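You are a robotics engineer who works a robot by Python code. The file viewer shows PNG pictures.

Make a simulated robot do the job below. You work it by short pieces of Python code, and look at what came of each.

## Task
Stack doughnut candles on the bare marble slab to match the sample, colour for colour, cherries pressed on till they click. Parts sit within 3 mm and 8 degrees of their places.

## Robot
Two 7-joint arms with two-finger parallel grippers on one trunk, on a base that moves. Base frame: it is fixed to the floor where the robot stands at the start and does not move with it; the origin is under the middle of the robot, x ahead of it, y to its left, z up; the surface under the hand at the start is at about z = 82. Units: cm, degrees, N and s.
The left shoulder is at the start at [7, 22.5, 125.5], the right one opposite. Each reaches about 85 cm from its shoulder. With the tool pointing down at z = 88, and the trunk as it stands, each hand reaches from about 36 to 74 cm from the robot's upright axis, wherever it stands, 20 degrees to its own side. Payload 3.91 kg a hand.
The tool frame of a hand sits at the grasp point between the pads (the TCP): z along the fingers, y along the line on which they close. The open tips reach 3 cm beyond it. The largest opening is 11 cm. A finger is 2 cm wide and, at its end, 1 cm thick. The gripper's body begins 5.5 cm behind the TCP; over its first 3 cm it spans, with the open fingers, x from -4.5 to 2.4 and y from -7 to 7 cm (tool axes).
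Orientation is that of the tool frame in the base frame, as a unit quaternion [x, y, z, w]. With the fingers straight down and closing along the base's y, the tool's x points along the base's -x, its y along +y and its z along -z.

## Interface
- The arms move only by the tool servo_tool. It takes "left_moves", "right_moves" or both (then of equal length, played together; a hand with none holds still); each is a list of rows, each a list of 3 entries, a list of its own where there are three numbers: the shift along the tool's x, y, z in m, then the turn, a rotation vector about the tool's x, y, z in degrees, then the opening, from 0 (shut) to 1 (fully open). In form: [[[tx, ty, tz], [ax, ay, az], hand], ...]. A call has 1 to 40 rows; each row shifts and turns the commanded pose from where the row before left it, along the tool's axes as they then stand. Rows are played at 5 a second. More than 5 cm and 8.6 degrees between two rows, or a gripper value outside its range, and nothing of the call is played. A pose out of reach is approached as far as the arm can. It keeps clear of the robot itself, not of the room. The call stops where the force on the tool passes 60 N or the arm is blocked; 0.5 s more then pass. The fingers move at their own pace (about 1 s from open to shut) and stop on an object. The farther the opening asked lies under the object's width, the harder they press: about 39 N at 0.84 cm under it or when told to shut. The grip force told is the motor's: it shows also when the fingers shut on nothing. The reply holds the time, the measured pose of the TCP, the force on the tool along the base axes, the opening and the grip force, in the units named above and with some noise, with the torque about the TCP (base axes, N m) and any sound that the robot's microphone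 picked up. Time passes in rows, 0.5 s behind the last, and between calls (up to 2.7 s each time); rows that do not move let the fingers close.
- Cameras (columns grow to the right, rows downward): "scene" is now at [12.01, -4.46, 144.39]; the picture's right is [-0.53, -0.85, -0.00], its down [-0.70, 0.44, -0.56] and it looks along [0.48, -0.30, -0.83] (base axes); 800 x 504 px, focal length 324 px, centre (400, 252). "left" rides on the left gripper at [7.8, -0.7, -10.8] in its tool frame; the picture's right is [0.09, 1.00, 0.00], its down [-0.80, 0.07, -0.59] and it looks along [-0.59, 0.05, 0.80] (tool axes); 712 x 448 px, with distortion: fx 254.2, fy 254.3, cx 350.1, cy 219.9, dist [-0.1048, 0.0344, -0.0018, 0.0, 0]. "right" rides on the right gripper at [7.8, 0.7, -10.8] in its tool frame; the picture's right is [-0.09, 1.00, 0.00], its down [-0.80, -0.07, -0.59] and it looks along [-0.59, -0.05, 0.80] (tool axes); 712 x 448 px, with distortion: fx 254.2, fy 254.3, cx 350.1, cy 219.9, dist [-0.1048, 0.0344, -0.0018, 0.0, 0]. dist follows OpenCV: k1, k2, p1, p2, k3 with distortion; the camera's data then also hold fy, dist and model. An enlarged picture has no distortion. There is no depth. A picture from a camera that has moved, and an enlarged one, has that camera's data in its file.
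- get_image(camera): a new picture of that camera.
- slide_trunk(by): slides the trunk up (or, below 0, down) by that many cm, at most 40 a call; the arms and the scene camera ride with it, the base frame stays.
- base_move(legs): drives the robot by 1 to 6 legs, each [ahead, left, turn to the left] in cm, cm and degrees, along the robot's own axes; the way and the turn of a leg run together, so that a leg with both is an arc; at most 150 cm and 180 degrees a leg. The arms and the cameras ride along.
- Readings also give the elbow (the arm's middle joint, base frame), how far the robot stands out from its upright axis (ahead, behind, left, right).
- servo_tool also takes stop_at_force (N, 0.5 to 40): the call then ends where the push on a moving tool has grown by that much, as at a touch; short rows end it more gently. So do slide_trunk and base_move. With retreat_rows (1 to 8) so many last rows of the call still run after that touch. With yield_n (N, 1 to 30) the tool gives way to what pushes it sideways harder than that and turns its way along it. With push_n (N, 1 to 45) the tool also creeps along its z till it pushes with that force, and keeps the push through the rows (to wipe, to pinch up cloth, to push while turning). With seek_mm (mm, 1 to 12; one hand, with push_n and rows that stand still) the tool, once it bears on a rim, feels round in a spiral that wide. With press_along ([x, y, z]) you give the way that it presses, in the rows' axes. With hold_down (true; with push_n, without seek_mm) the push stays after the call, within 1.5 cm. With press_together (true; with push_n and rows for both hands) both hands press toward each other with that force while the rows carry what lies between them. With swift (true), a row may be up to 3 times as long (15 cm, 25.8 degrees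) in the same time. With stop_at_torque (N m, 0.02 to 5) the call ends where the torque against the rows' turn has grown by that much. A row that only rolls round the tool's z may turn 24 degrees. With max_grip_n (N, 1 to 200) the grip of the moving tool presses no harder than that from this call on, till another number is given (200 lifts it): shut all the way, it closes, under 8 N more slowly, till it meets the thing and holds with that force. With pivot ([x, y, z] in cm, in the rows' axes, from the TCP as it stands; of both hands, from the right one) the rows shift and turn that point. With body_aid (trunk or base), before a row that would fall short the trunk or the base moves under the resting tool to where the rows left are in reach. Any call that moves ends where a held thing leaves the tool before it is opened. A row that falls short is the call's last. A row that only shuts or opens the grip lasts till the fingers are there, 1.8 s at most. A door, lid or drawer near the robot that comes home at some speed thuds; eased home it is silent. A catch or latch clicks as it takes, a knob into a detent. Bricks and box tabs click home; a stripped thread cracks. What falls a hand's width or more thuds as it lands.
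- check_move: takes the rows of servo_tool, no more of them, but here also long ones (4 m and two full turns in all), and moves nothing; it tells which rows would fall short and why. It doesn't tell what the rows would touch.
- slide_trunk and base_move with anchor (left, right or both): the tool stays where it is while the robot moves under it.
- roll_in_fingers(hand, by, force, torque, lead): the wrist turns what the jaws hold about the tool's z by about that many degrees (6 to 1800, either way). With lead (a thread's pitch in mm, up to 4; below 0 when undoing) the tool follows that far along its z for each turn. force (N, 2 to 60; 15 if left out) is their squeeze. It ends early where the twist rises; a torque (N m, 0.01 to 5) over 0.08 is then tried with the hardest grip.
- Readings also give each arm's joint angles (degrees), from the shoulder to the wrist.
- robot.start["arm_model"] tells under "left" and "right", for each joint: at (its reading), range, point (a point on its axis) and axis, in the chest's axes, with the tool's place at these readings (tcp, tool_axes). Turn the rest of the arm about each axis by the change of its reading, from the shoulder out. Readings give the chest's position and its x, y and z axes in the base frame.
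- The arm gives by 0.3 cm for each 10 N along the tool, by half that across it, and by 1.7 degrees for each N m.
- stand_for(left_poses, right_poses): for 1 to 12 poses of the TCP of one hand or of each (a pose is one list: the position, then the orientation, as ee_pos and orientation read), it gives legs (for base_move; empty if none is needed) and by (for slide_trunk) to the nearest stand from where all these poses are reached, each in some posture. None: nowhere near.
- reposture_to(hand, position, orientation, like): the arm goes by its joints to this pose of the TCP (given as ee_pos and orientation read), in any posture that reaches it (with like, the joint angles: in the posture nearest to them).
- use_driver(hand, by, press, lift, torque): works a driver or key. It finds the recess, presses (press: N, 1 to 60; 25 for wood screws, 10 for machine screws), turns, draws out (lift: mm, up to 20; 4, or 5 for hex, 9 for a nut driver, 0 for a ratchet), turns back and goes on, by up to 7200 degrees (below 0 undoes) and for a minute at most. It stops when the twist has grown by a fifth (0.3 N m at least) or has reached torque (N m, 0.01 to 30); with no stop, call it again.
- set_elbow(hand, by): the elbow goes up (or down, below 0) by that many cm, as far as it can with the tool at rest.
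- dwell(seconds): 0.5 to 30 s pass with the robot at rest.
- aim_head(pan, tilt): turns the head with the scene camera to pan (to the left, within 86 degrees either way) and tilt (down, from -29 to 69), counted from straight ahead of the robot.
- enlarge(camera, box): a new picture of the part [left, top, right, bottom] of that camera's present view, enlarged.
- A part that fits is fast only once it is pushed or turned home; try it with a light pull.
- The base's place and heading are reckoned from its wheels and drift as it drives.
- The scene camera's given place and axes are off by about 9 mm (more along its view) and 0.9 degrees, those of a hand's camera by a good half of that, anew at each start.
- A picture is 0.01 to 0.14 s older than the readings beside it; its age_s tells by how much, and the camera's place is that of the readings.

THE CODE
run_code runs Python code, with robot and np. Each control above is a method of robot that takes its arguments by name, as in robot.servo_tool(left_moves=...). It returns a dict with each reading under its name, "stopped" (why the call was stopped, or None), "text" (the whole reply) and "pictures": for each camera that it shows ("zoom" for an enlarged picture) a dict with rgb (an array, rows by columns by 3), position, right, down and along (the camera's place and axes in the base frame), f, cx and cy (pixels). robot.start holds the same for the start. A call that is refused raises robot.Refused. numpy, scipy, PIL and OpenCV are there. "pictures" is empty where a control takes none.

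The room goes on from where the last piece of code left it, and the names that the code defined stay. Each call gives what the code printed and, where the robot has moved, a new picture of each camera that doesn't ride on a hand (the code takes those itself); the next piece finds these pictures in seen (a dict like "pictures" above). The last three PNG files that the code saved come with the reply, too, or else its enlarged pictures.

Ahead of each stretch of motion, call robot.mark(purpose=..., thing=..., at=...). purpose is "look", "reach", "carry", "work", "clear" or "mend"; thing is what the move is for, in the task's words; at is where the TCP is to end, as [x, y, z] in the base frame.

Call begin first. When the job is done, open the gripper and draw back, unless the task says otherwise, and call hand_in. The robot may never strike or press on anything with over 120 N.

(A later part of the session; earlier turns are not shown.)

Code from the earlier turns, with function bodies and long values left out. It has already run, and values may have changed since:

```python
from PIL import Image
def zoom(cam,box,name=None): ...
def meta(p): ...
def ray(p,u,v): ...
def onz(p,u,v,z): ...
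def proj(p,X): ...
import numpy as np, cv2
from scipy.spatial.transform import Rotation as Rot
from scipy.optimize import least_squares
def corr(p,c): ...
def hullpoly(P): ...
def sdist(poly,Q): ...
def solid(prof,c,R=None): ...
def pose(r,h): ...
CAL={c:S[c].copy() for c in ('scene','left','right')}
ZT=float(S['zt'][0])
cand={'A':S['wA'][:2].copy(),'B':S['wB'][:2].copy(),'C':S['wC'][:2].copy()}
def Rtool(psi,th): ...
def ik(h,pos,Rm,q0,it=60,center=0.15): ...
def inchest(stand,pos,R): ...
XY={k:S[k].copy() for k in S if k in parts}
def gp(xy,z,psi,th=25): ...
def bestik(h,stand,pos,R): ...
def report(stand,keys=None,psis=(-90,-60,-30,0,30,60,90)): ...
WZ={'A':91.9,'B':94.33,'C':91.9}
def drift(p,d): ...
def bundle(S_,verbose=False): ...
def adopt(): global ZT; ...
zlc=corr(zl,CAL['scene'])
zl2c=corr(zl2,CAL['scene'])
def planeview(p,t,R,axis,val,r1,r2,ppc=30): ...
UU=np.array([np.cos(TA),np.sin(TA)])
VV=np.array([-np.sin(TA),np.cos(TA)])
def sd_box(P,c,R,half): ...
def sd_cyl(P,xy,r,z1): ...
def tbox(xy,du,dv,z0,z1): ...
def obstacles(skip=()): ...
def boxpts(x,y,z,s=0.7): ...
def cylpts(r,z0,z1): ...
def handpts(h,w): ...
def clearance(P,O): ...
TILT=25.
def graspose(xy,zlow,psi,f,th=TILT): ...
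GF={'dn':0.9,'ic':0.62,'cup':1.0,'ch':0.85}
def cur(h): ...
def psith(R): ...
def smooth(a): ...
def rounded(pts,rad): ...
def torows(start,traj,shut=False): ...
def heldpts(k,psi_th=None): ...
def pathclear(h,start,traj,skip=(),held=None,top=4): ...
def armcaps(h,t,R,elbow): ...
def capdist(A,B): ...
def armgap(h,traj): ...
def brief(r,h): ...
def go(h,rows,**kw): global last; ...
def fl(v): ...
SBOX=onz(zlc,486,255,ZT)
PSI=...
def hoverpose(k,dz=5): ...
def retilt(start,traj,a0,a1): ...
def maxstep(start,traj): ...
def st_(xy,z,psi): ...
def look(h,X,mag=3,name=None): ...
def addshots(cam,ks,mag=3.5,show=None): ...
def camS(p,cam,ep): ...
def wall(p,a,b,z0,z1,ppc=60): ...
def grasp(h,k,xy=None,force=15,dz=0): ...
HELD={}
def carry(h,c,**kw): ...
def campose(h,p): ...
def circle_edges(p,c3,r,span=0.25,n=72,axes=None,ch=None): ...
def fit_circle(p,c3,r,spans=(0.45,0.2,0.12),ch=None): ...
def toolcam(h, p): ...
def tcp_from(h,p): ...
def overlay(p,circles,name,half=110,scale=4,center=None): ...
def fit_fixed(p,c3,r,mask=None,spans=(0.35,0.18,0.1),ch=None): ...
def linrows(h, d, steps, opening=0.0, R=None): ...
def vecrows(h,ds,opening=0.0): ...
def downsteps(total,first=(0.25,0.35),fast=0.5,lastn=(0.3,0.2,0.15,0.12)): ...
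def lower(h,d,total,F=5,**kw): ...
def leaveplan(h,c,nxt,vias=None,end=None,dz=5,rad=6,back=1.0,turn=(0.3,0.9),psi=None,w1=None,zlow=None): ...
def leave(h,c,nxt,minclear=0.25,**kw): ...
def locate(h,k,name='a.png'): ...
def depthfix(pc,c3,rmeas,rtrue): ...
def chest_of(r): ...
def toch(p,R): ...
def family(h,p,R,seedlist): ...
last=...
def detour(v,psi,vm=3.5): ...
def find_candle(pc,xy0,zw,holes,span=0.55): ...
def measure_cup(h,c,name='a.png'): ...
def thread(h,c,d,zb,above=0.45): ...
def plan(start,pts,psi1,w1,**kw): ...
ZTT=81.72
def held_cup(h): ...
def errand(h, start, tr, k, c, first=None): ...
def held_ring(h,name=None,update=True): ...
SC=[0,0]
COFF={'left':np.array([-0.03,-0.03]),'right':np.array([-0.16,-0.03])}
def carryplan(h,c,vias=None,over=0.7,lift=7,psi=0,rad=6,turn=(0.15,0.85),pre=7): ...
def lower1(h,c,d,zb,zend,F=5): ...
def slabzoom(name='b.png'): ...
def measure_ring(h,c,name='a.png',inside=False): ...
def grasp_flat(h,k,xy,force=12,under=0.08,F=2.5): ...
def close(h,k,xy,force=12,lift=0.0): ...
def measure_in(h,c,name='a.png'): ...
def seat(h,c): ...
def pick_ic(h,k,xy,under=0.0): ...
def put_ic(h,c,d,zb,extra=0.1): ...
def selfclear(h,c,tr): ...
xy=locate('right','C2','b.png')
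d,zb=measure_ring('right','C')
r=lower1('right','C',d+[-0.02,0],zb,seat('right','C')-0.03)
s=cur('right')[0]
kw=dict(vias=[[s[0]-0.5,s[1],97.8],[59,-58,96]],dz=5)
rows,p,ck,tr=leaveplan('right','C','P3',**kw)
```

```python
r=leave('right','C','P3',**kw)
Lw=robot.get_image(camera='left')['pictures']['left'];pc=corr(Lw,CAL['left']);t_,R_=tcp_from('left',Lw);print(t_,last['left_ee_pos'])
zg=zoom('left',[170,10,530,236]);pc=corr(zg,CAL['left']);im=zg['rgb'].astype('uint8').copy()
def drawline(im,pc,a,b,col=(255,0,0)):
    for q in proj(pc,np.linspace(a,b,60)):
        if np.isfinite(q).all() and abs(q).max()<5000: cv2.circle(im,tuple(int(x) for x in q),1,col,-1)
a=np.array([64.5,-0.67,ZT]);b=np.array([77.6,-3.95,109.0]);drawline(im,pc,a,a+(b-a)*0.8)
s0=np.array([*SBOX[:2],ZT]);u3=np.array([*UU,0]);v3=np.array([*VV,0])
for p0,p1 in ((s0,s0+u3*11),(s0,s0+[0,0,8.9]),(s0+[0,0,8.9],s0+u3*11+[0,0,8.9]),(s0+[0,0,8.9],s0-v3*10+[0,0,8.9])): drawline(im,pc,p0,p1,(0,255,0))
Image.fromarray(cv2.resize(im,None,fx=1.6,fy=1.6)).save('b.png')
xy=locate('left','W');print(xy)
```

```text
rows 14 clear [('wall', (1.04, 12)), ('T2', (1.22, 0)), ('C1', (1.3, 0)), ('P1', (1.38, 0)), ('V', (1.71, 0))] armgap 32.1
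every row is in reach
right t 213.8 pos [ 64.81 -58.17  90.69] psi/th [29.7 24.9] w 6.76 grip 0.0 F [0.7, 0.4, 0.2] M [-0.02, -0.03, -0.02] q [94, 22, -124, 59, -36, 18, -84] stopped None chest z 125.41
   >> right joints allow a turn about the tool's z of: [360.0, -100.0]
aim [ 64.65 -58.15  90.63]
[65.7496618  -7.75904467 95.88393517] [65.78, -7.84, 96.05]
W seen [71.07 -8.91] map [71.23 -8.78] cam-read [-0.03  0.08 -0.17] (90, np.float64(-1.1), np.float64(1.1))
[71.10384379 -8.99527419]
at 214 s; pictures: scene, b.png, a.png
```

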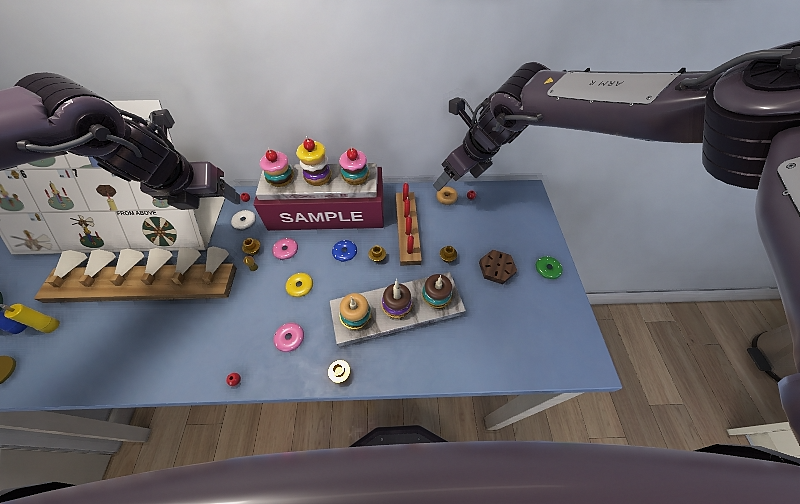

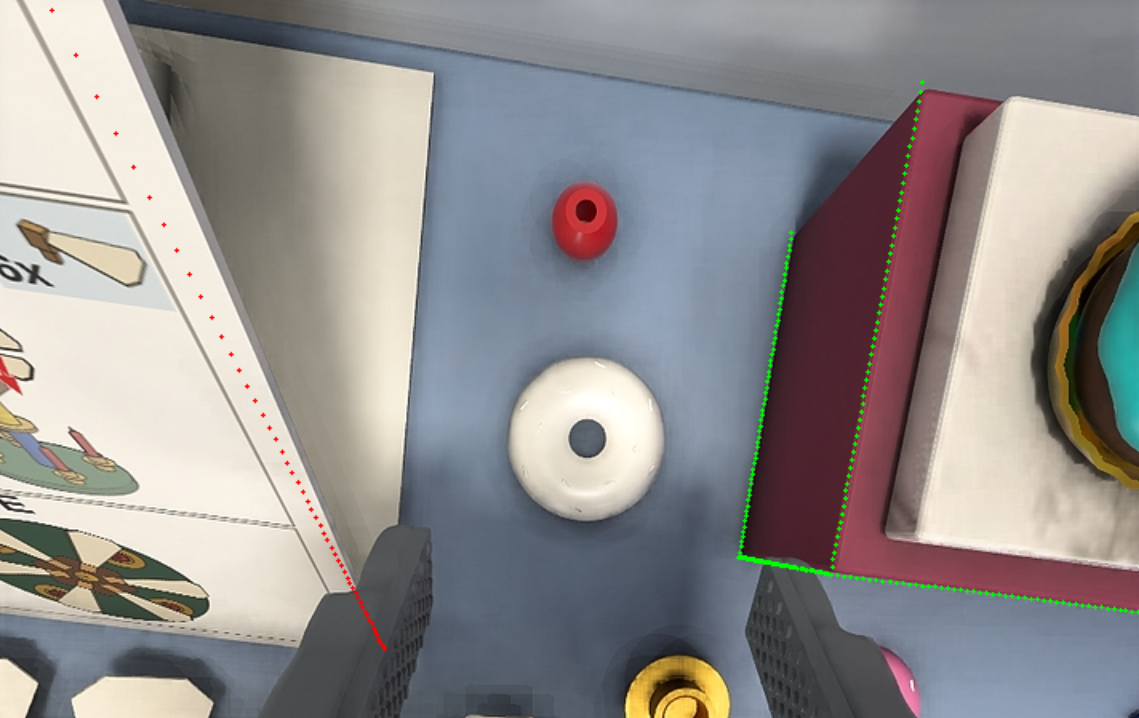

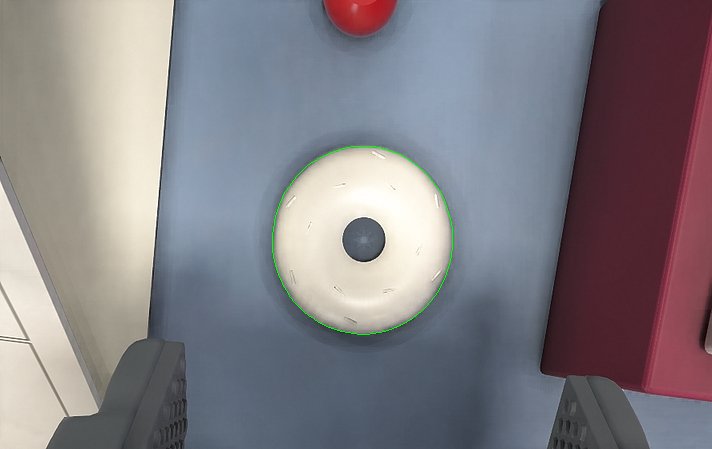

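```python
def uvz(X): return np.round([X[:2]@UU,X[:2]@VV,X[2]],2)
for u,v in ((433,72),(400,520)): print('plate',uvz(onz(pc,u/1.6,v/1.6,82.1)))
print('old',uvz(a),uvz(b),'box',uvz(s0),'W',uvz(np.array([*xy,82])),'H2',uvz(onz(pc,585/1.6,222/1.6,82.75)))
zsb=zoom('scene',[120,90,280,260],'a.png');print(meta(zsb));zsbc=corr(zsb,CAL['scene'])
def plane(p,p1,p2):
    o,d1=ray(p,*p1);o,d2=ray(p,*p2);n=np.cross(d1,d2);n/=np.linalg.norm(n);return n,n@o
n1,c1=plane(pc,(108/1.6,0),(357/1.6,585/1.6))
n2,c2=plane(zl2c,(487,150),(589,484))
n3,c3_=plane(zlc,(178,2),(290,312))
for nn,cc in ((n2,c2),(n3,c3_)):
  for z in (82,88,94,100,108):
    X=np.linalg.solve(np.array([n1,nn,[0,0,1]]),[c1,cc,z]);print(z,uvz(X),end=' ')
  print()
for vv in (14.0,14.4):
  print(vv,[uvz(np.linalg.solve(np.array([n1,v3,[0,0,1]]),[c1,vv,z])) for z in (82,88,94,100)])
```

```text
plate [81.92 13.89 82.1 ]
plate [67.69 13.83 82.1 ]
old [62.95 14.08 81.96] [ 76.45  13.87 109.  ] box [67.84  1.45 81.96] W [71.28  7.48 82.  ] H2 [77.97  8.49 82.75]
{'position': [13.51, -31.75, 144.17], 'right': [-0.2508, -0.968, 0.001], 'down': [-0.8059, 0.2082, -0.5542], 'along': [0.5362, -0.1398, -0.8324], 'f': 962.0, 'cx': 992.9, 'cy': 480.3, 'age_s': 0.032}
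82 [62.91 14.05 82.  ] 88 [67.12 14.43 88.  ] 94 [71.32 14.82 94.  ] 100 [ 75.53  15.2  100.  ] 108 [ 81.13  15.72 108.  ] 
82 [60.16 12.64 82.  ] 88 [59.66 10.61 88.  ] 94 [59.15  8.58 94.  ] 100 [ 58.65   6.55 100.  ] 108 [ 57.97   3.85 108.  ] 
14.0 [array([62.81, 14.  , 82.  ]), array([66.27, 14.  , 88.  ]), array([69.72, 14.  , 94.  ]), array([ 73.18,  14.  , 100.  ])]
14.4 [array([63.6, 14.4, 82. ]), array([67.05, 14.4 , 88.  ]), array([70.5, 14.4, 94. ]), array([ 73.96,  14.4 , 100.  ])]
at 214 s; pictures: a.png
```

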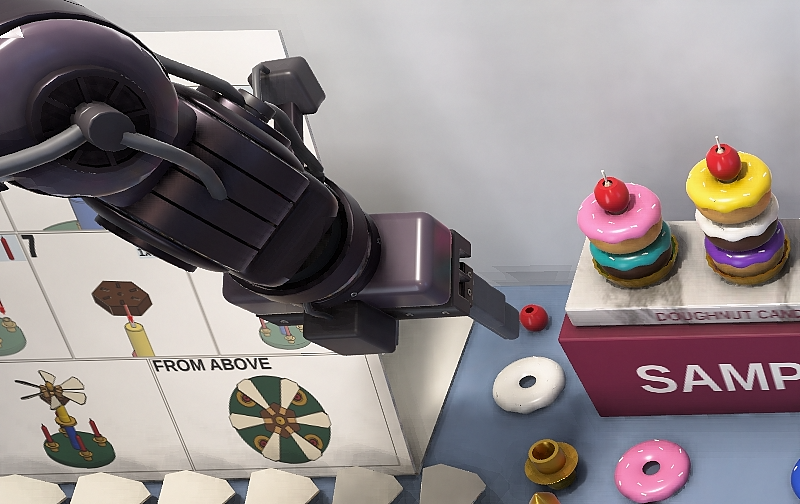

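```python
_obst=obstacles
def obstacles(skip=()):
    O=_obst(skip);a=np.array([*(UU*62.5+VV*13.85),ZT]);b=np.array([*(UU*78.0+VV*13.85),109.]);e=(b-a)/np.linalg.norm(b-a);v3=np.array([*VV,0]);n=np.cross(v3,e)
    O['board']=('b',(a+b)/2+v3*21+n*0.3,np.stack([n,v3,e],1),np.array([0.4,21,np.linalg.norm(b-a)/2]));O['plate']=tbox(a,(0,19.5),(0,42),ZT,ZT+0.4);return O
BODY={h:np.vstack([boxpts((-2.4,2.4),(-5.5,5.5),(-10.6,-5.5),0.5),boxpts((-4.5,-2.4),(-4.5,4.5),(-10.6,-5.5),0.6),cylpts(3.6,-14,-10),cylpts(5.5,-24,-15),Rot.from_euler('y',-36.4,degrees=True).apply(boxpts((-1.6,1.6),(-1.9,1.9),(-2.8,0.3)))+[7.75,s*.7,-10.85],boxpts((3,7),(-1,1),(-14,-11.7))]) for h,s in (('left',-1),('right',1))}
XY['W']=xy.copy();s=cur('left');s=(s[0],s[1],7.0)
for psi in (-11,-13,-15,-17):
    g=graspose(xy,ZTT+0.25,psi,GF['ic']);tr=plan(s,[g+[0,0,3],g],psi,7.0,rad=1,turn=(0,0.4));print(psi,pathclear('left',s,tr,skip=('W',),top=4))
PSI['W']=-14;g=graspose(xy,ZTT+0.25+2.8,-14,GF['ic'])
tr=plan(s,[g],-14,7.0,turn=(0,0.4),vmax=0.6,acc=0.25);rows=torows(s,tr);print(len(rows),robot.check_move(left_moves=rows)['text'])
robot.mark(purpose="reach",thing="white icing",at=fl(g-[0,0,2.8]));r=go('left',rows,stop_at_force=4);print(g)
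xy=locate('left','W');print(xy)
```

```text
-11 [('sbox', (0.39, 5)), ('board', (0.91, 4)), ('sslab', (1.43, 6)), ('plate', (1.85, 6))]
-13 [('sbox', (0.51, 5)), ('board', (0.88, 6)), ('sslab', (1.52, 6)), ('plate', (1.87, 6))]
-15 [('sbox', (0.57, 6)), ('board', (0.72, 6)), ('sslab', (1.55, 5)), ('plate', (1.86, 6))]
-17 [('board', (0.54, 6)), ('sbox', (0.62, 6)), ('sslab', (1.59, 6)), ('plate', (1.85, 6))]
19 every row is in reach
left t 218.2 pos [70.47 -8.87 87.73] psi/th [-13.9  25.2] w 7.01 grip 0.0 F [-0.1, 0.2, -0.5] M [0.0, -0.01, -0.02] q [92, 48, -120, 74, -39, -3, -62] stopped None chest z 125.35
   >> left joints allow a turn about the tool's z of: [120.0, -360.0]
[70.50226044 -8.84528262 87.89041071]
W seen [71.13 -8.93] map [71.1 -9. ] cam-read [ 0.07  0.04 -0.05] (90, np.float64(0.48), np.float64(1.02))
[71.05307898 -8.97008477]
at 218 s; pictures: scene, a.png
```

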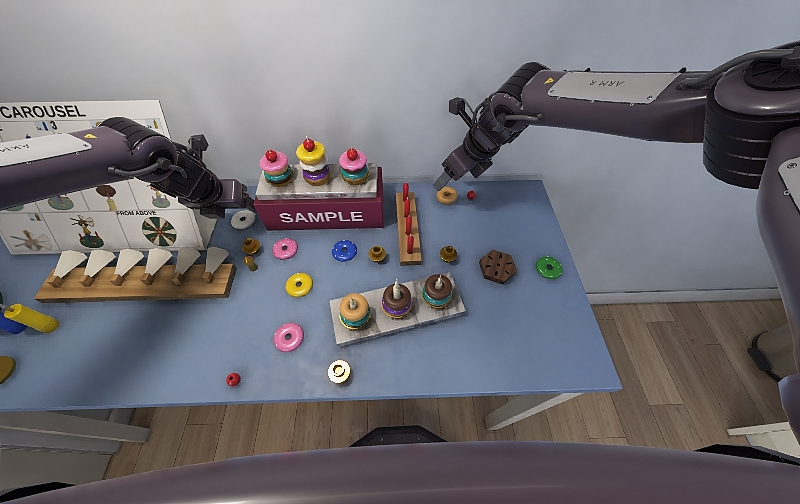

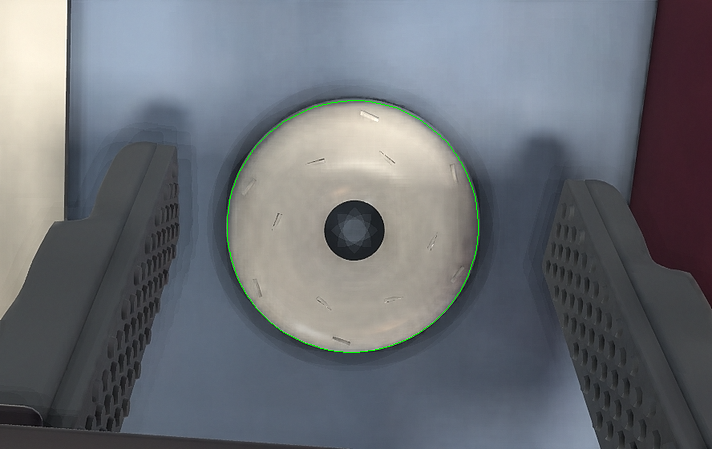

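```python
pick_ic('left','W',xy)
s=cur('left')[0];u3=np.array([*UU,0])
kwc=dict(vias=[s+[0,0,3],s-u3*7+[0,0,10.5],[44,-33,100]],rad=[2,4,6],turn=(0.3,0.9))
rows,p,ck=carryplan('left','B',**kwc)
```

```text
clear [('sbox', (0.55, 8)), ('board', (0.79, 5)), ('sslab', (1.55, 2)), ('plate', (1.85, 5))]
left t 220.4 pos [70.54 -8.82 85.17] psi/th [-14.  25.] w 6.95 grip 0.2 F [-0.5, 2.2, 0.9] M [-0.01, 0.01, 0.01] q [89, 45, -122, 71, -36, -2, -62] stopped stopped in row 8 (left hand): the force on the tool changed by as much as was asked; the commanded pose now lies on the row's line, as far along as the tool got chest z 125.52
   >> left joints allow a turn about the tool's z of: [120.0, -360.0]
   >> stopped in row 8 (left hand): the force on the tool changed by as much as was asked; the commanded pose now lies on the row's line, as far along as the tool got
aim [70.45 -8.82 84.84] low corner 82.05
left t 222.0 pos [70.54 -8.8  85.19] psi/th [-13.8  24.6] w 5.61 grip 10.5 F [-0.3, -0.2, 1.2] M [0.03, -0.06, 0.02] q [89, 45, -122, 71, -36, -2, -62] stopped None chest z 125.52
   >> left joints allow a turn about the tool's z of: [120.0, -360.0]
 ring: hole [71.38  -8.841 82.331] 0.661 0.0017 outer [71.379 -8.844 81.981] 2.83 0.0025 pred [71.3  -8.87 81.68] hole-outer [0.002 0.003]
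rows 17 clear [('sbox', (0.59, 0)), ('board', (0.79, 0)), ('wickB', (1.14, 15)), ('sslab', (1.57, 1))] armgap 16.2
every row is in reach
at 222 s; pictures: scene, c.png
```

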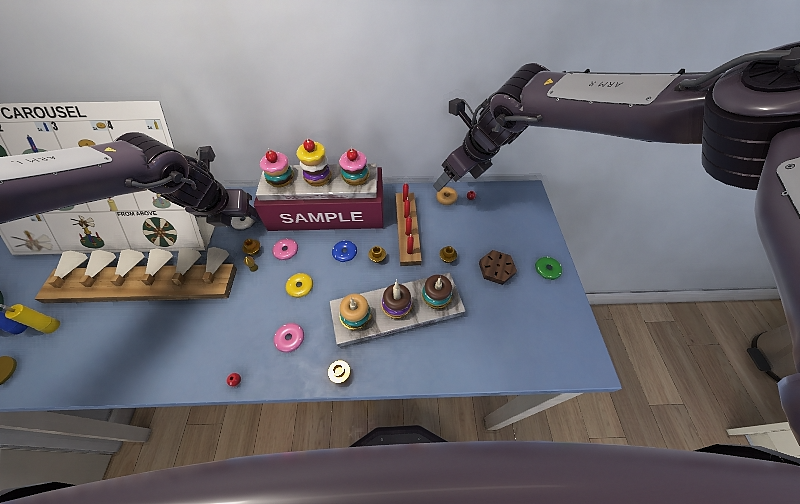

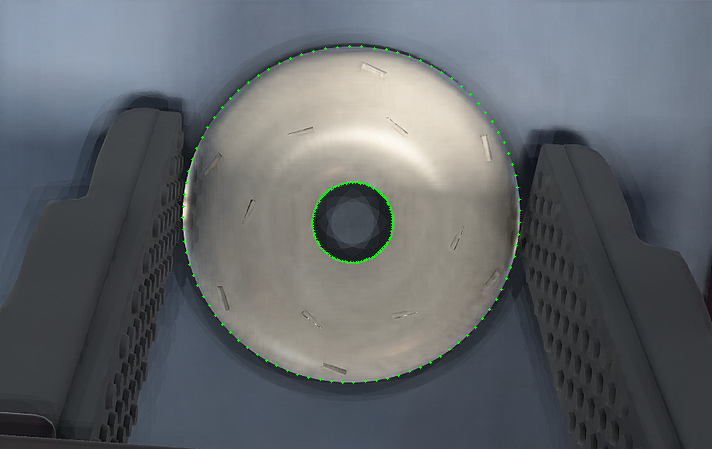

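```python
def carryplan(h,c,vias=None,over=0.7,lift=7,psi=0,rad=6,turn=(0.15,0.85),pre=7,acc=1.1,minclear=0.5):
    H=HELD[h];s=cur(h);R=Rtool(psi,TILT)
    p=np.array([*(cand[c]+COFF[h]),WZ[c]+over])-R.apply(H['base'])
    if vias is None:
        d=s[0][:2]-p[:2];L=np.linalg.norm(d);d/=L
        vias=[s[0]+[0,0,lift],[*(p[:2]+d*min(pre,L*0.5)),p[2]+1.5]]
    tr=plan(s,list(vias)+[p],psi,s[2],rad=rad,turn=turn,acc=acc)
    rows=torows(s,tr,shut=True);cl=pathclear(h,s,tr,held=H['k'])
    print('rows',len(rows),'clear',cl,'armgap',armgap(h,tr))
    ck=robot.check_move(**{h+'_moves':rows})['text'];print(ck)
    if cl[0][1][0]<minclear: ck='too close'
    return rows,p,ck
r=carry('left','B',acc=0.45,**kwc)
d,zb=measure_ring('left','B')
```

```text
rows 23 clear [('sbox', (0.59, 0)), ('board', (0.78, 0)), ('wickB', (1.13, 20)), ('sslab', (1.57, 1))] armgap 16.2
every row is in reach
left t 227.5 pos [ 38.73 -37.99  98.31] psi/th [-0.3 25.1] w 5.59 grip 10.1 F [0.5, -0.1, -0.3] M [0.02, 0.0, -0.01] q [117, -1, -116, 117, -70, -7, 38] stopped None chest z 125.4
   >> left joints allow a turn about the tool's z of: [160.0, -140.0]
aim [ 38.92 -38.15  98.37]
 ring: hole [ 39.469 -37.81   95.464] 0.66 0.0011 outer [ 39.472 -37.816  95.114] 2.83 0.0031 pred [ 39.48 -37.81  94.81] hole-outer [-0.003  0.006]
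axis [ 39.471 -37.811] 0.661 0.001 candle [ 39.589 -38.02 ] 11.6 5.5 cam-read [ 0.12  0.18 -0.03] offset [ 0.118 -0.208] bottom z 94.83
at 228 s; pictures: scene, b.png, a.png
```

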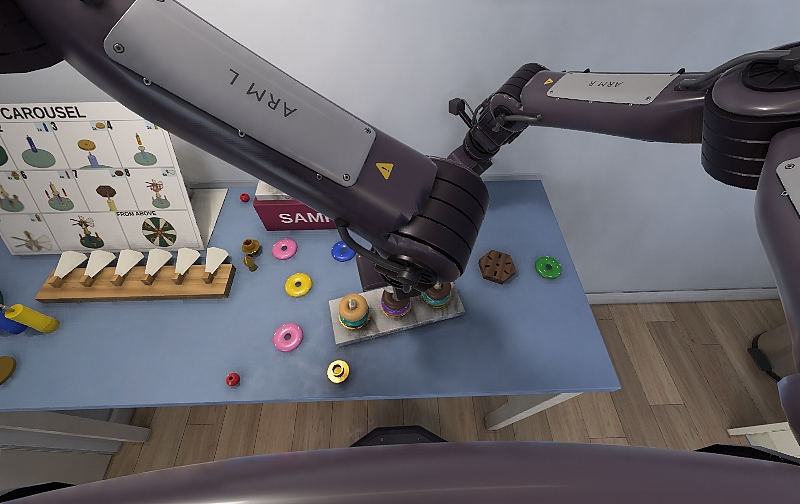

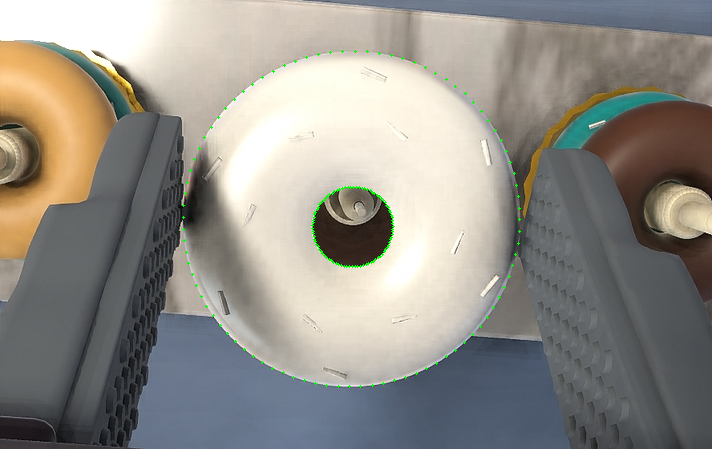

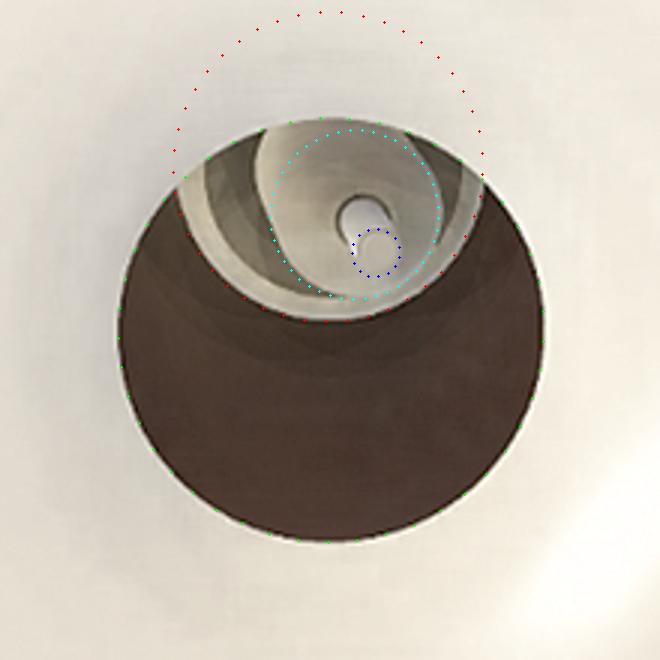

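```python
r=put_ic('left','B',d,zb)
s=cur('left')[0];PSI['K1']=0
kw=dict(vias=[[s[0]-0.8,s[1],100.3],[38.5,-21,97]],dz=4.5)
rows,p,ck,tr=leaveplan('left','B','K1',**kw);print(selfclear('left','B',tr));errand('left',cur('left'),tr,'K1','C');errand('left',cur('left'),tr,'K1','A')
```

```text
left t 228.8 pos [ 38.73 -38.14  94.81] psi/th [-0.3 25.1] w 5.59 grip 10.8 F [0.1, -0.9, 0.9] M [0.0, -0.02, 0.01] q [112, -4, -120, 114, -68, -12, 38] stopped None chest z 125.4
   >> left joints allow a turn about the tool's z of: [120.0, -140.0]
hole shift [-0.003  0.003] 72 candle [ 39.552 -38.238] 17.7 5.7 cam-read [ 0.1  -0.08  0.03] offset [ 0.091 -0.002] bottom z 91.36
seat 87.77
left t 230.1 pos [ 39.13 -38.09  94.13] psi/th [-0.3 25.1] w 5.58 grip 10.3 F [0.0, 0.1, -0.4] M [-0.02, 0.01, 0.0] q [112, -4, -120, 114, -68, -12, 37] stopped stopped in row 4 (left hand): the force on the tool changed by as much as was asked; the commanded pose now lies on the row's line, as far along as the tool got chest z 125.4
   >> left joints allow a turn about the tool's z of: [120.0, -140.0]
   >> stopped in row 4 (left hand): the force on the tool changed by as much as was asked; the commanded pose now lies on the row's line, as far along as the tool got
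bottom now [ 39.76 -38.1   90.66]
rows 12 clear [('wickB', (1.64, 3)), ('neckB', (2.33, 2)), ('stemB', (2.55, 0)), ('wickA', (2.71, 6)), ('C1', (2.93, 0))] armgap 17.3
every row is in reach
0.39
errand K1 11 28 every row is in reach
errand K1 11 24 every row is in reach
at 230 s; pictures: scene, a.png, c.png
```

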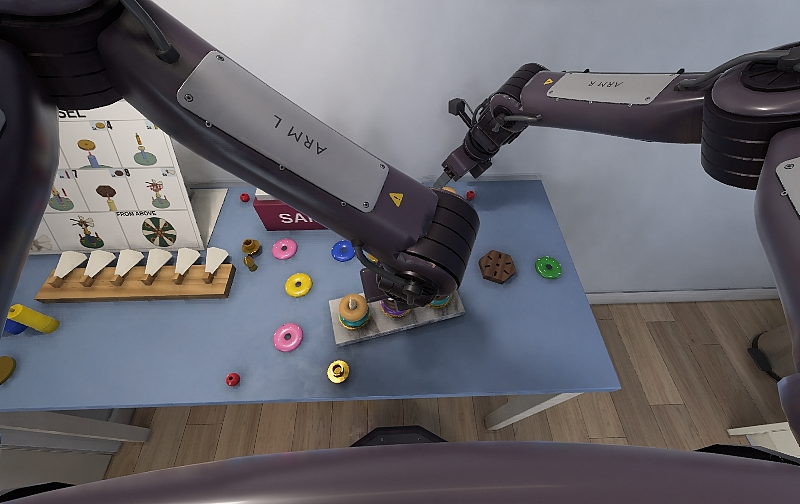

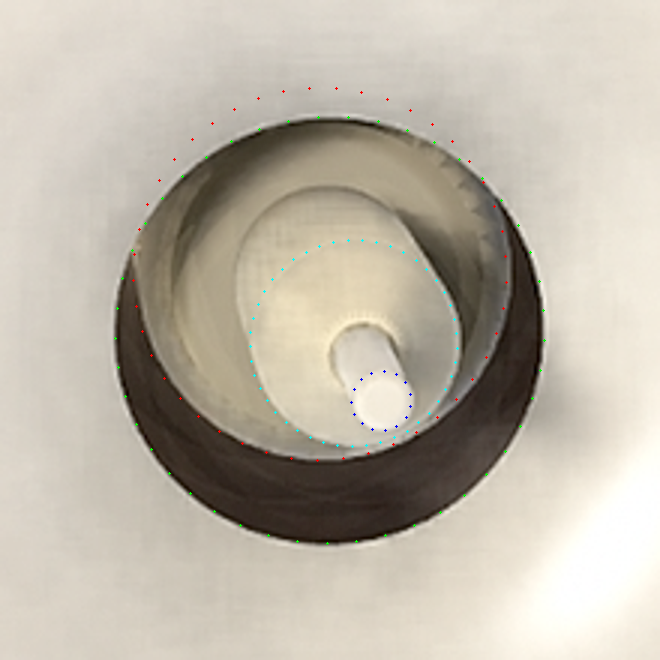

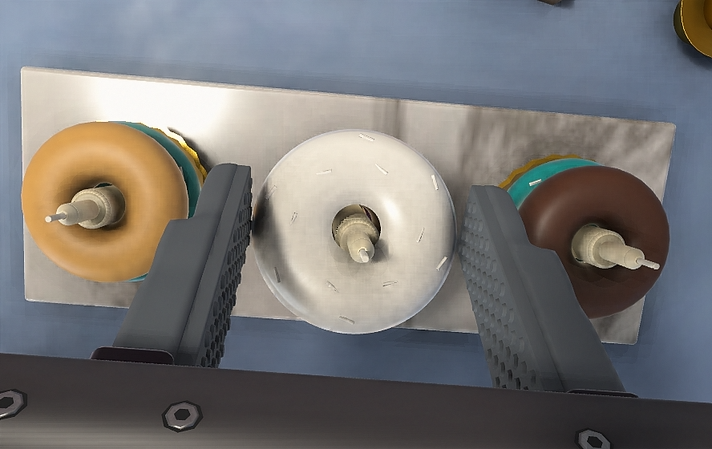

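```python
d,zb=measure_in('left','B')
t,R=pose(last,'left');za=look('left',t+R.apply(HELD['left']['base'])+[0,0,1],4,'b.png');print(tcp_from('left',za)[0])
```

```text
hole shift [0.014 0.002] 17 candle [ 39.532 -38.014] 12.2 5.4 cam-read [-0.03  0.14 -0.07] offset [-0.196 -0.062] bottom z 90.63
[ 39.10247998 -37.94734109  94.05891516]
at 230 s; pictures: a.png, b.png
```

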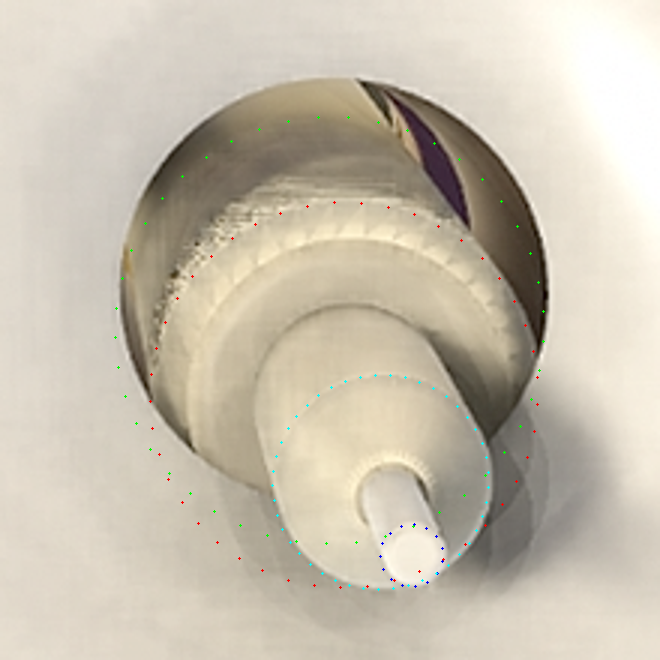

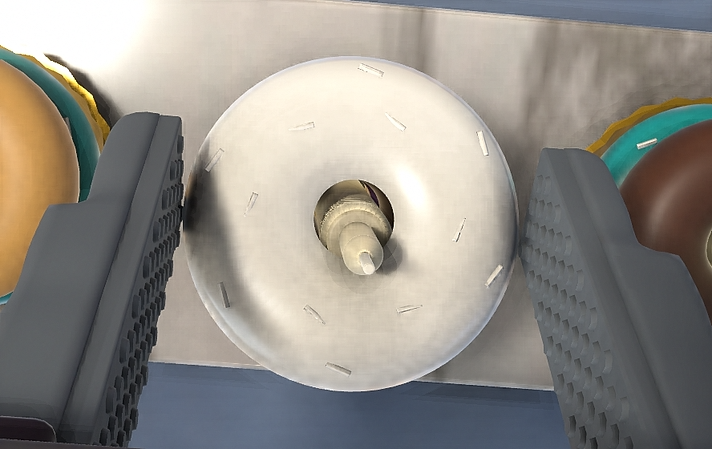

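```python
def fit_tilt(h,name='b.png',th0=0):
    t,R=pose(last,h);z=look(h,t+R.apply(HELD[h]['base'])+[0,0,1],4);pc=corr(z,CAL[h]);t_,R_=tcp_from(h,z);hb=t_+R_.apply(HELD[h]['base'])
    ay=R_.apply([0,1,0]);ax_=np.cross([0,0,1],ay)
    def circ(x):
        Rp=Rot.from_rotvec(-ay*np.radians(x[0]));c=hb+[0,0,0.3]+ax_*x[1]+ay*x[2];n=Rp.apply([0,0,1])
        return [(c,2.83,Rp),(c+n*0.35,0.66,Rp)]
    def res(x,Qs):
        out=[]
        for (c,r,Rp),Q in zip(circ(x),Qs): out.append(sdist(hullpoly(proj(pc,solid([[r,0]],c,Rp.as_matrix()))),Q))
        return np.concatenate(out)
    x=np.array([th0,0,0.])
    for so,sh in ((0.07,0.25),(0.04,0.12),(0.03,0.08)):
        Qs=[circle_edges(pc,c,r,sp,axes=(Rp.apply([1,0,0]),Rp.apply([0,1,0]))) for (c,r,Rp),sp in zip(circ(x),(so,sh))]
        f=least_squares(res,x,args=(Qs,),loss='cauchy',f_scale=0.7,x_scale=[10,.1,.1]);x=f.x
    im=z['rgb'].astype('uint8').copy()
    for c,r,Rp in circ(x):
        for q in proj(pc,solid([[r,0]],c,Rp.as_matrix())): cv2.circle(im,tuple(int(v) for v in q),1,(255,0,0),-1)
    Image.fromarray(im).save(name);hc=circ(x)[1][0]
    print('pitch(front down +)',np.round(x,3),'res',round(np.median(abs(f.fun)),2),'hole',np.round(hc,3),'n',np.round(circ(x)[0][2].apply([0,0,1]),2));return hc,x
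hc,x=fit_tilt('left',th0=12)
```

```text
pitch(front down +) [1.4287e+01 3.7000e-02 2.0000e-03] res 0.22 hole [ 39.851 -37.955  91.232] n [ 0.25 -0.    0.97]
at 230 s; pictures: b.png
```

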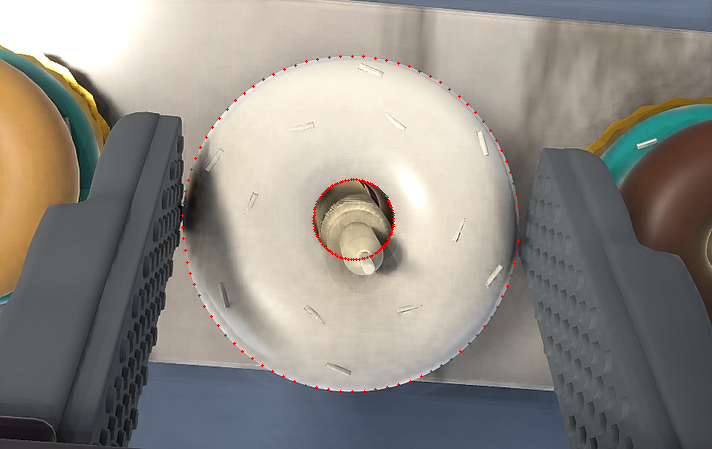

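```python
z=look('left',hc,4);t_,R_=tcp_from('left',z);hole_t=R_.inv().apply(hc-t_);t,R=pose(last,'left');h0=t+R.apply(hole_t)
dd=np.array([39.532-hc[0],-38.014-hc[1],0.55]);tr=[]
for a,b in ((0.1,0.45),(0.4,0.8),(0.8,1),(1,1)):
    Rn=R*Rot.from_rotvec([0,np.radians(14.3*a),0]);tr.append((h0+dd*[a,a,b]-Rn.apply(hole_t),Rn,5.6))
print(psith(tr[-1][1]),tr[-1][0]);assert psith(tr[-1][1])[1]>35
rows=torows(cur('left'),tr,True)
ck=robot.check_move(left_moves=torows(cur('left'),tr+[(tr[-1][0]-[0,0,x],tr[-1][1],5.6) for x in (1,2,3.5)],True))['text'];print(ck);assert ck=='every row is in reach'
print(pathclear('left',cur('left'),tr+[(tr[-1][0]-[0,0,3.5],tr[-1][1],6.4)],skip=('W',)))
robot.mark(purpose="mend",thing="white icing",at=fl(tr[-1][0]));r=go('left',rows)
HELD['left']['base']=hole_t-0.65*tr[-1][1].inv().apply([0,0,1])
hc2,x=fit_tilt('left');d,zb=measure_in('left','B')
```

```text
(np.float64(-0.3356357056039913), np.float64(39.36978825548391)) [ 38.13606611 -38.14430913  94.40690044]
every row is in reach
[('C1', (0.58, 4)), ('C2', (1.18, 4)), ('P4', (1.22, 4)), ('V', (1.73, 4))]
left t 231.4 pos [ 37.89 -38.15  94.28] psi/th [-0.4 39.5] w 5.58 grip 9.7 F [0.3, 0.4, -0.5] M [-0.03, -0.02, -0.01] q [111, -17, -122, 115, -78, -21, 54] stopped None chest z 125.4
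   >> left joints allow a turn about the tool's z of: [20.0, -120.0]
pitch(front down +) [-0.079  0.     0.002] res 0.21 hole [ 39.505 -38.123  91.747] n [-0.  0.  1.]
hole shift [ 0.003 -0.003] 63 candle [ 39.731 -38.115] 13.0 5.8 cam-read [0.18 0.04 0.02] offset [0.226 0.007] bottom z 91.09
at 231 s; pictures: scene, b.png, a.png
```

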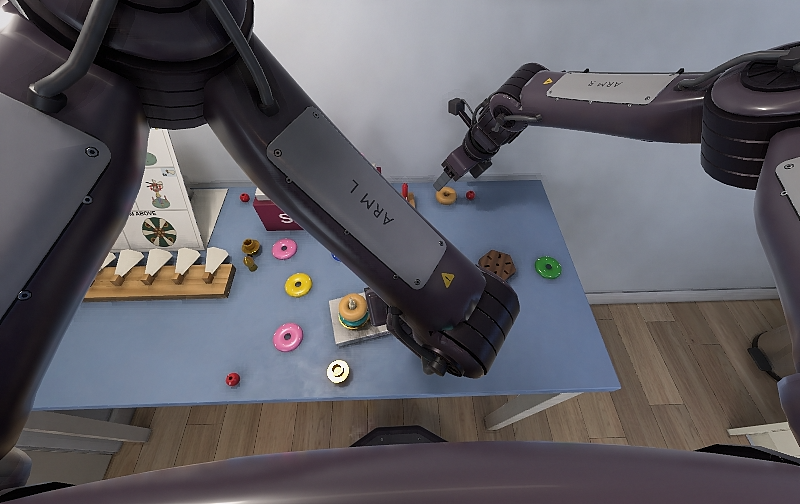

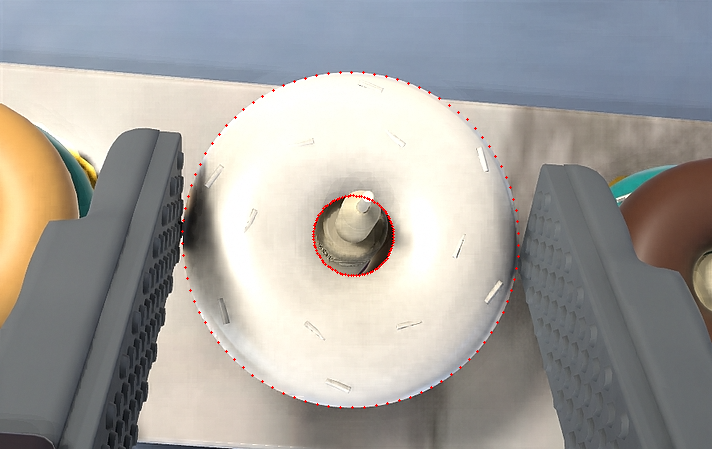

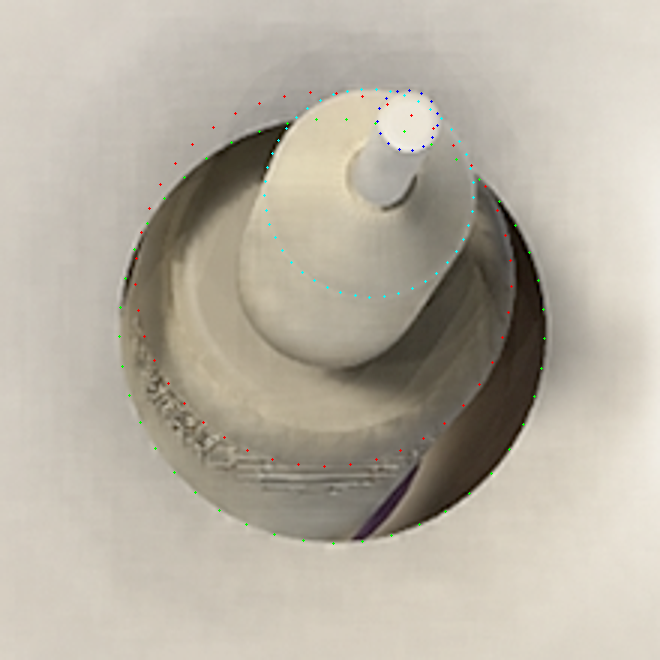

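```python
robot.mark(purpose="mend",thing="white icing",at=fl(cur('left')[0]+[0.2,0,-3.2]))
r=go('left',vecrows('left',[[0.1,0,-0.04],[0.05,0,-0.06],[0,0,0]]))
d,zb=measure_in('left','B')
```

```text
left t 232.0 pos [ 38.19 -38.22  94.12] psi/th [-0.4 39.5] w 5.58 grip 10.6 F [-0.9, -0.2, -0.6] M [0.0, 0.01, 0.01] q [111, -17, -123, 114, -78, -21, 54] stopped None chest z 125.4
   >> left joints allow a turn about the tool's z of: [30.0, -120.0]
hole shift [ 0.004 -0.004] 72 candle [ 39.556 -38.053] 14.5 6.1 cam-read [-0.02  0.13  0.07] offset [-0.033  0.048] bottom z 90.95
at 232 s; pictures: scene, a.png
```

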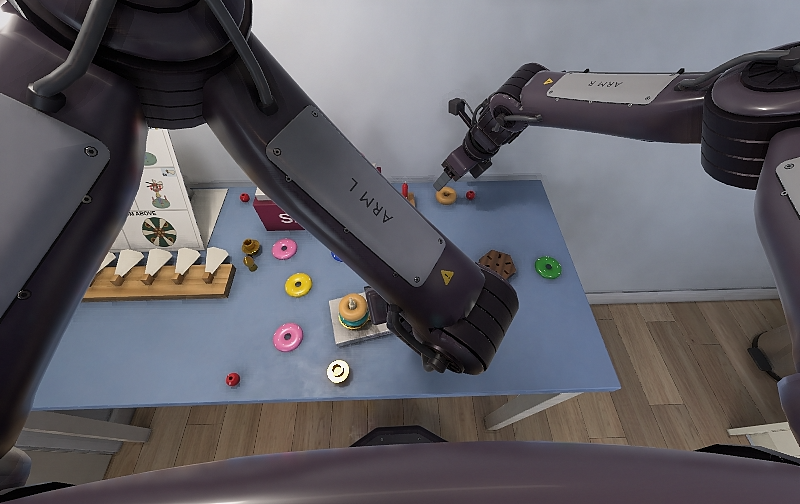

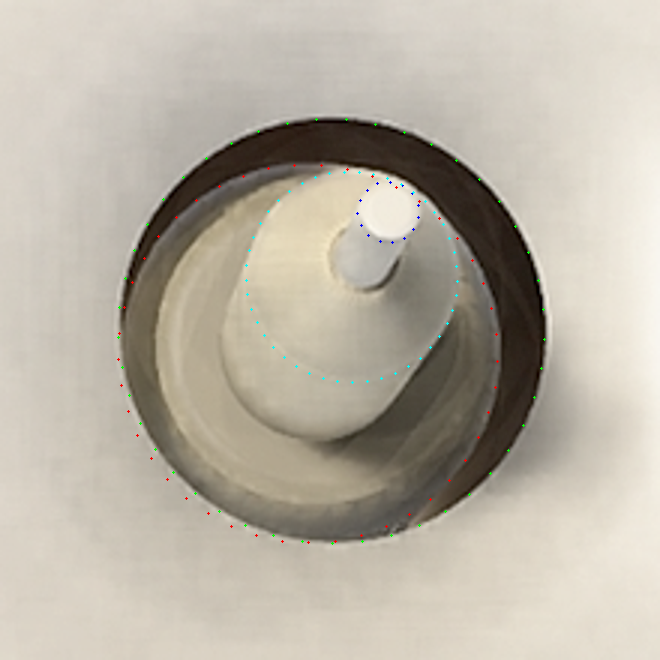

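```python
r=lower('left',d*0.7,zb-seat('left','B')-0.08,F=4,first=(0.12,0.15,0.2,0.3))
t,R=pose(r,'left');za=look('left',t+R.apply(HELD['left']['base']),2.5,'c.png');hc2,x=fit_tilt('left')
s=cur('left')[0]
kw=dict(vias=[[s[0]-0.8,s[1],100.3],[38.5,-21,97]],dz=4.5,turn=(0.1,0.8))
rows,p,ck,tr=leaveplan('left','B','K1',**kw);print(selfclear('left','B',tr));errand('left',cur('left'),tr,'K1','C')
```

```text
left t 234.8 pos [ 38.1  -38.25  90.96] psi/th [-0.4 39.6] w 5.58 grip 10.3 F [1.9, -0.5, 0.3] M [0.0, -0.08, 0.02] q [107, -19, -127, 111, -76, -25, 54] stopped None chest z 125.4
   >> left joints allow a turn about the tool's z of: [0.0, -120.0]
bottom now [ 39.54 -38.26  87.76]
pitch(front down +) [0.072 0.    0.002] res 0.34 hole [ 39.45  -38.201  88.556] n [ 0. -0.  1.]
rows 13 clear [('C1', (0.5, 0)), ('C2', (1.1, 0)), ('P4', (1.34, 0)), ('wickB', (1.96, 4)), ('V', (2.25, 0))] armgap 15.7
every row is in reach
0.39
errand K1 12 29 every row is in reach
at 235 s; pictures: scene, c.png, b.png
```

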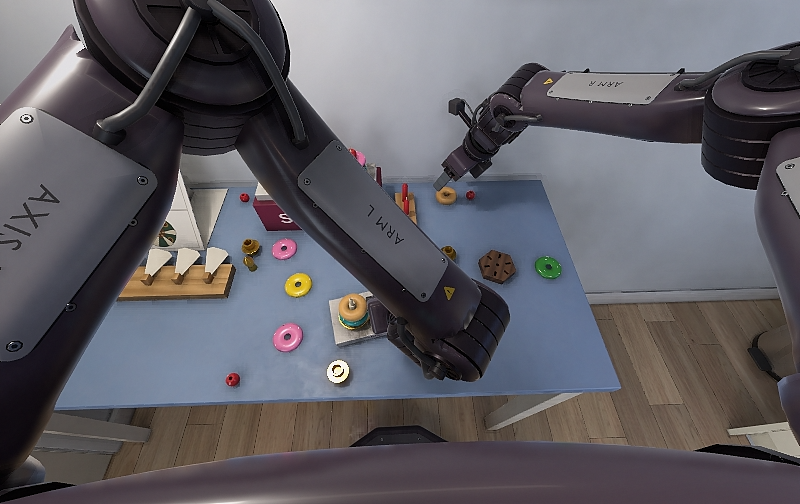

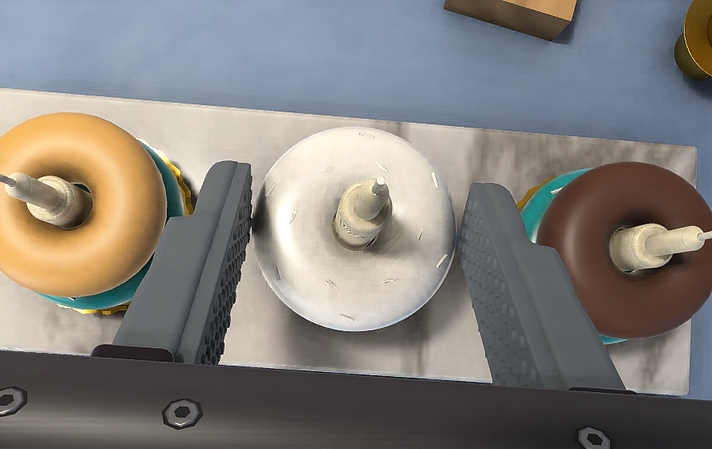

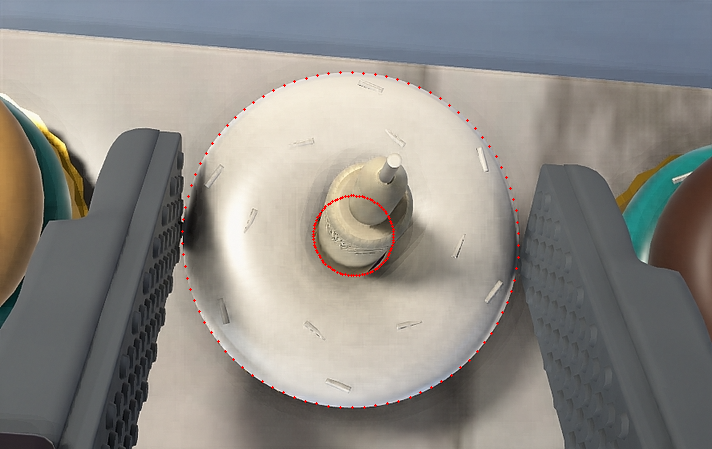

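```python
def put_ic(h,c,d,zb,extra=0.1):
    d0=d.copy();thread(h,c,d,zb,above=0.0)
    d,zb=measure_in(h,c)
    assert np.linalg.norm(d)<0.16 and SC[0]>1.5*SC[1]
    gain=np.where(d*d0>0,0.5,0.8);print('seat',seat(h,c),'second',np.round(d*gain,3))
    r=lower(h,d*gain,zb-seat(h,c)-extra,F=4,first=(0.2,0.2,0.2,0.25))
    t,R=pose(r,h);za=look(h,t+R.apply(HELD[h]['base']),2.5,'c.png');return r
r=leave('left','B','K1',**kw)
xy=locate('left','K1','b.png')
pick_ic('left','K1',xy)
s=cur('left')[0]
kwc=dict(vias=[s+[0,0,7],[33.5,-27,96.5],[33,-42,97.5]])
rows,p,ck=carryplan('left','C',**kwc)
kwc2=dict(vias=[s+[0,0,9],[39,-29,99.8],[39,-43,100.2]],rad=[6,4,3])
rows,p,ck=carryplan('left','C',**kwc2)
```

```text
rows 13 clear [('C1', (0.5, 0)), ('C2', (1.1, 0)), ('P4', (1.34, 0)), ('wickB', (1.96, 4)), ('V', (2.25, 0))] armgap 15.7
every row is in reach
left t 239.1 pos [ 38.66 -17.    89.75] psi/th [-0.1 25.1] w 7.0 grip 0.1 F [0.3, -0.3, -1.0] M [0.02, 0.02, 0.02] q [97, 47, -128, 137, -66, -45, 8] stopped None chest z 125.57
   >> left joints allow a turn about the tool's z of: [190.0, -170.0]
aim [ 38.82 -17.01  89.68]
K1 seen [ 39.38 -16.91] map [ 39.44 -17.01] cam-read [0.1  0.15 0.02] (90, np.float64(0.64), np.float64(0.64))
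clear [('h1', (3.26, 12)), ('slab', (3.52, 12)), ('H3', (4.69, 12)), ('rack', (12.18, 6))]
left t 242.2 pos [ 38.66 -17.05  85.15] psi/th [-0.1 24.7] w 7.0 grip 0.1 F [0.6, 0.0, 0.5] M [0.02, -0.01, -0.02] q [86, 49, -124, 130, -60, -51, -2] stopped stopped in row 13 (left hand): the force on the tool changed by as much as was asked; the commanded pose now lies on the row's line, as far along as the tool got chest z 125.32
   >> left joints allow a turn about the tool's z of: [180.0, -190.0]
   >> stopped in row 13 (left hand): the force on the tool changed by as much as was asked; the commanded pose now lies on the row's line, as far along as the tool got
aim [ 38.66 -17.06  84.84] low corner 82.03
left t 244.2 pos [ 38.63 -16.98  85.24] psi/th [ 0.3 24.7] w 5.58 grip 10.6 F [0.2, 0.3, 1.5] M [-0.04, 0.0, 0.0] q [85, 48, -124, 130, -61, -51, -1] stopped None chest z 125.33
   >> left joints allow a turn about the tool's z of: [180.0, -190.0]
 ring: hole [ 39.359 -16.885  82.347] 0.664 0.0018 outer [ 39.356 -16.876  81.997] 2.836 0.0036 pred [ 39.3  -16.97  81.7 ] hole-outer [ 0.003 -0.009]
rows 14 clear [('wickC', (1.13, 12)), ('neckC', (1.97, 13)), ('wickB', (2.25, 11)), ('neckB', (2.31, 11))] armgap 10.1
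every row is in reach
rows 14 clear [('wickC', (1.24, 13)), ('neckC', (1.97, 13)), ('wickB', (2.22, 11)), ('neckB', (2.74, 11))] armgap 10.1
every row is in reach
at 244 s; pictures: scene, b.png, c.png
```

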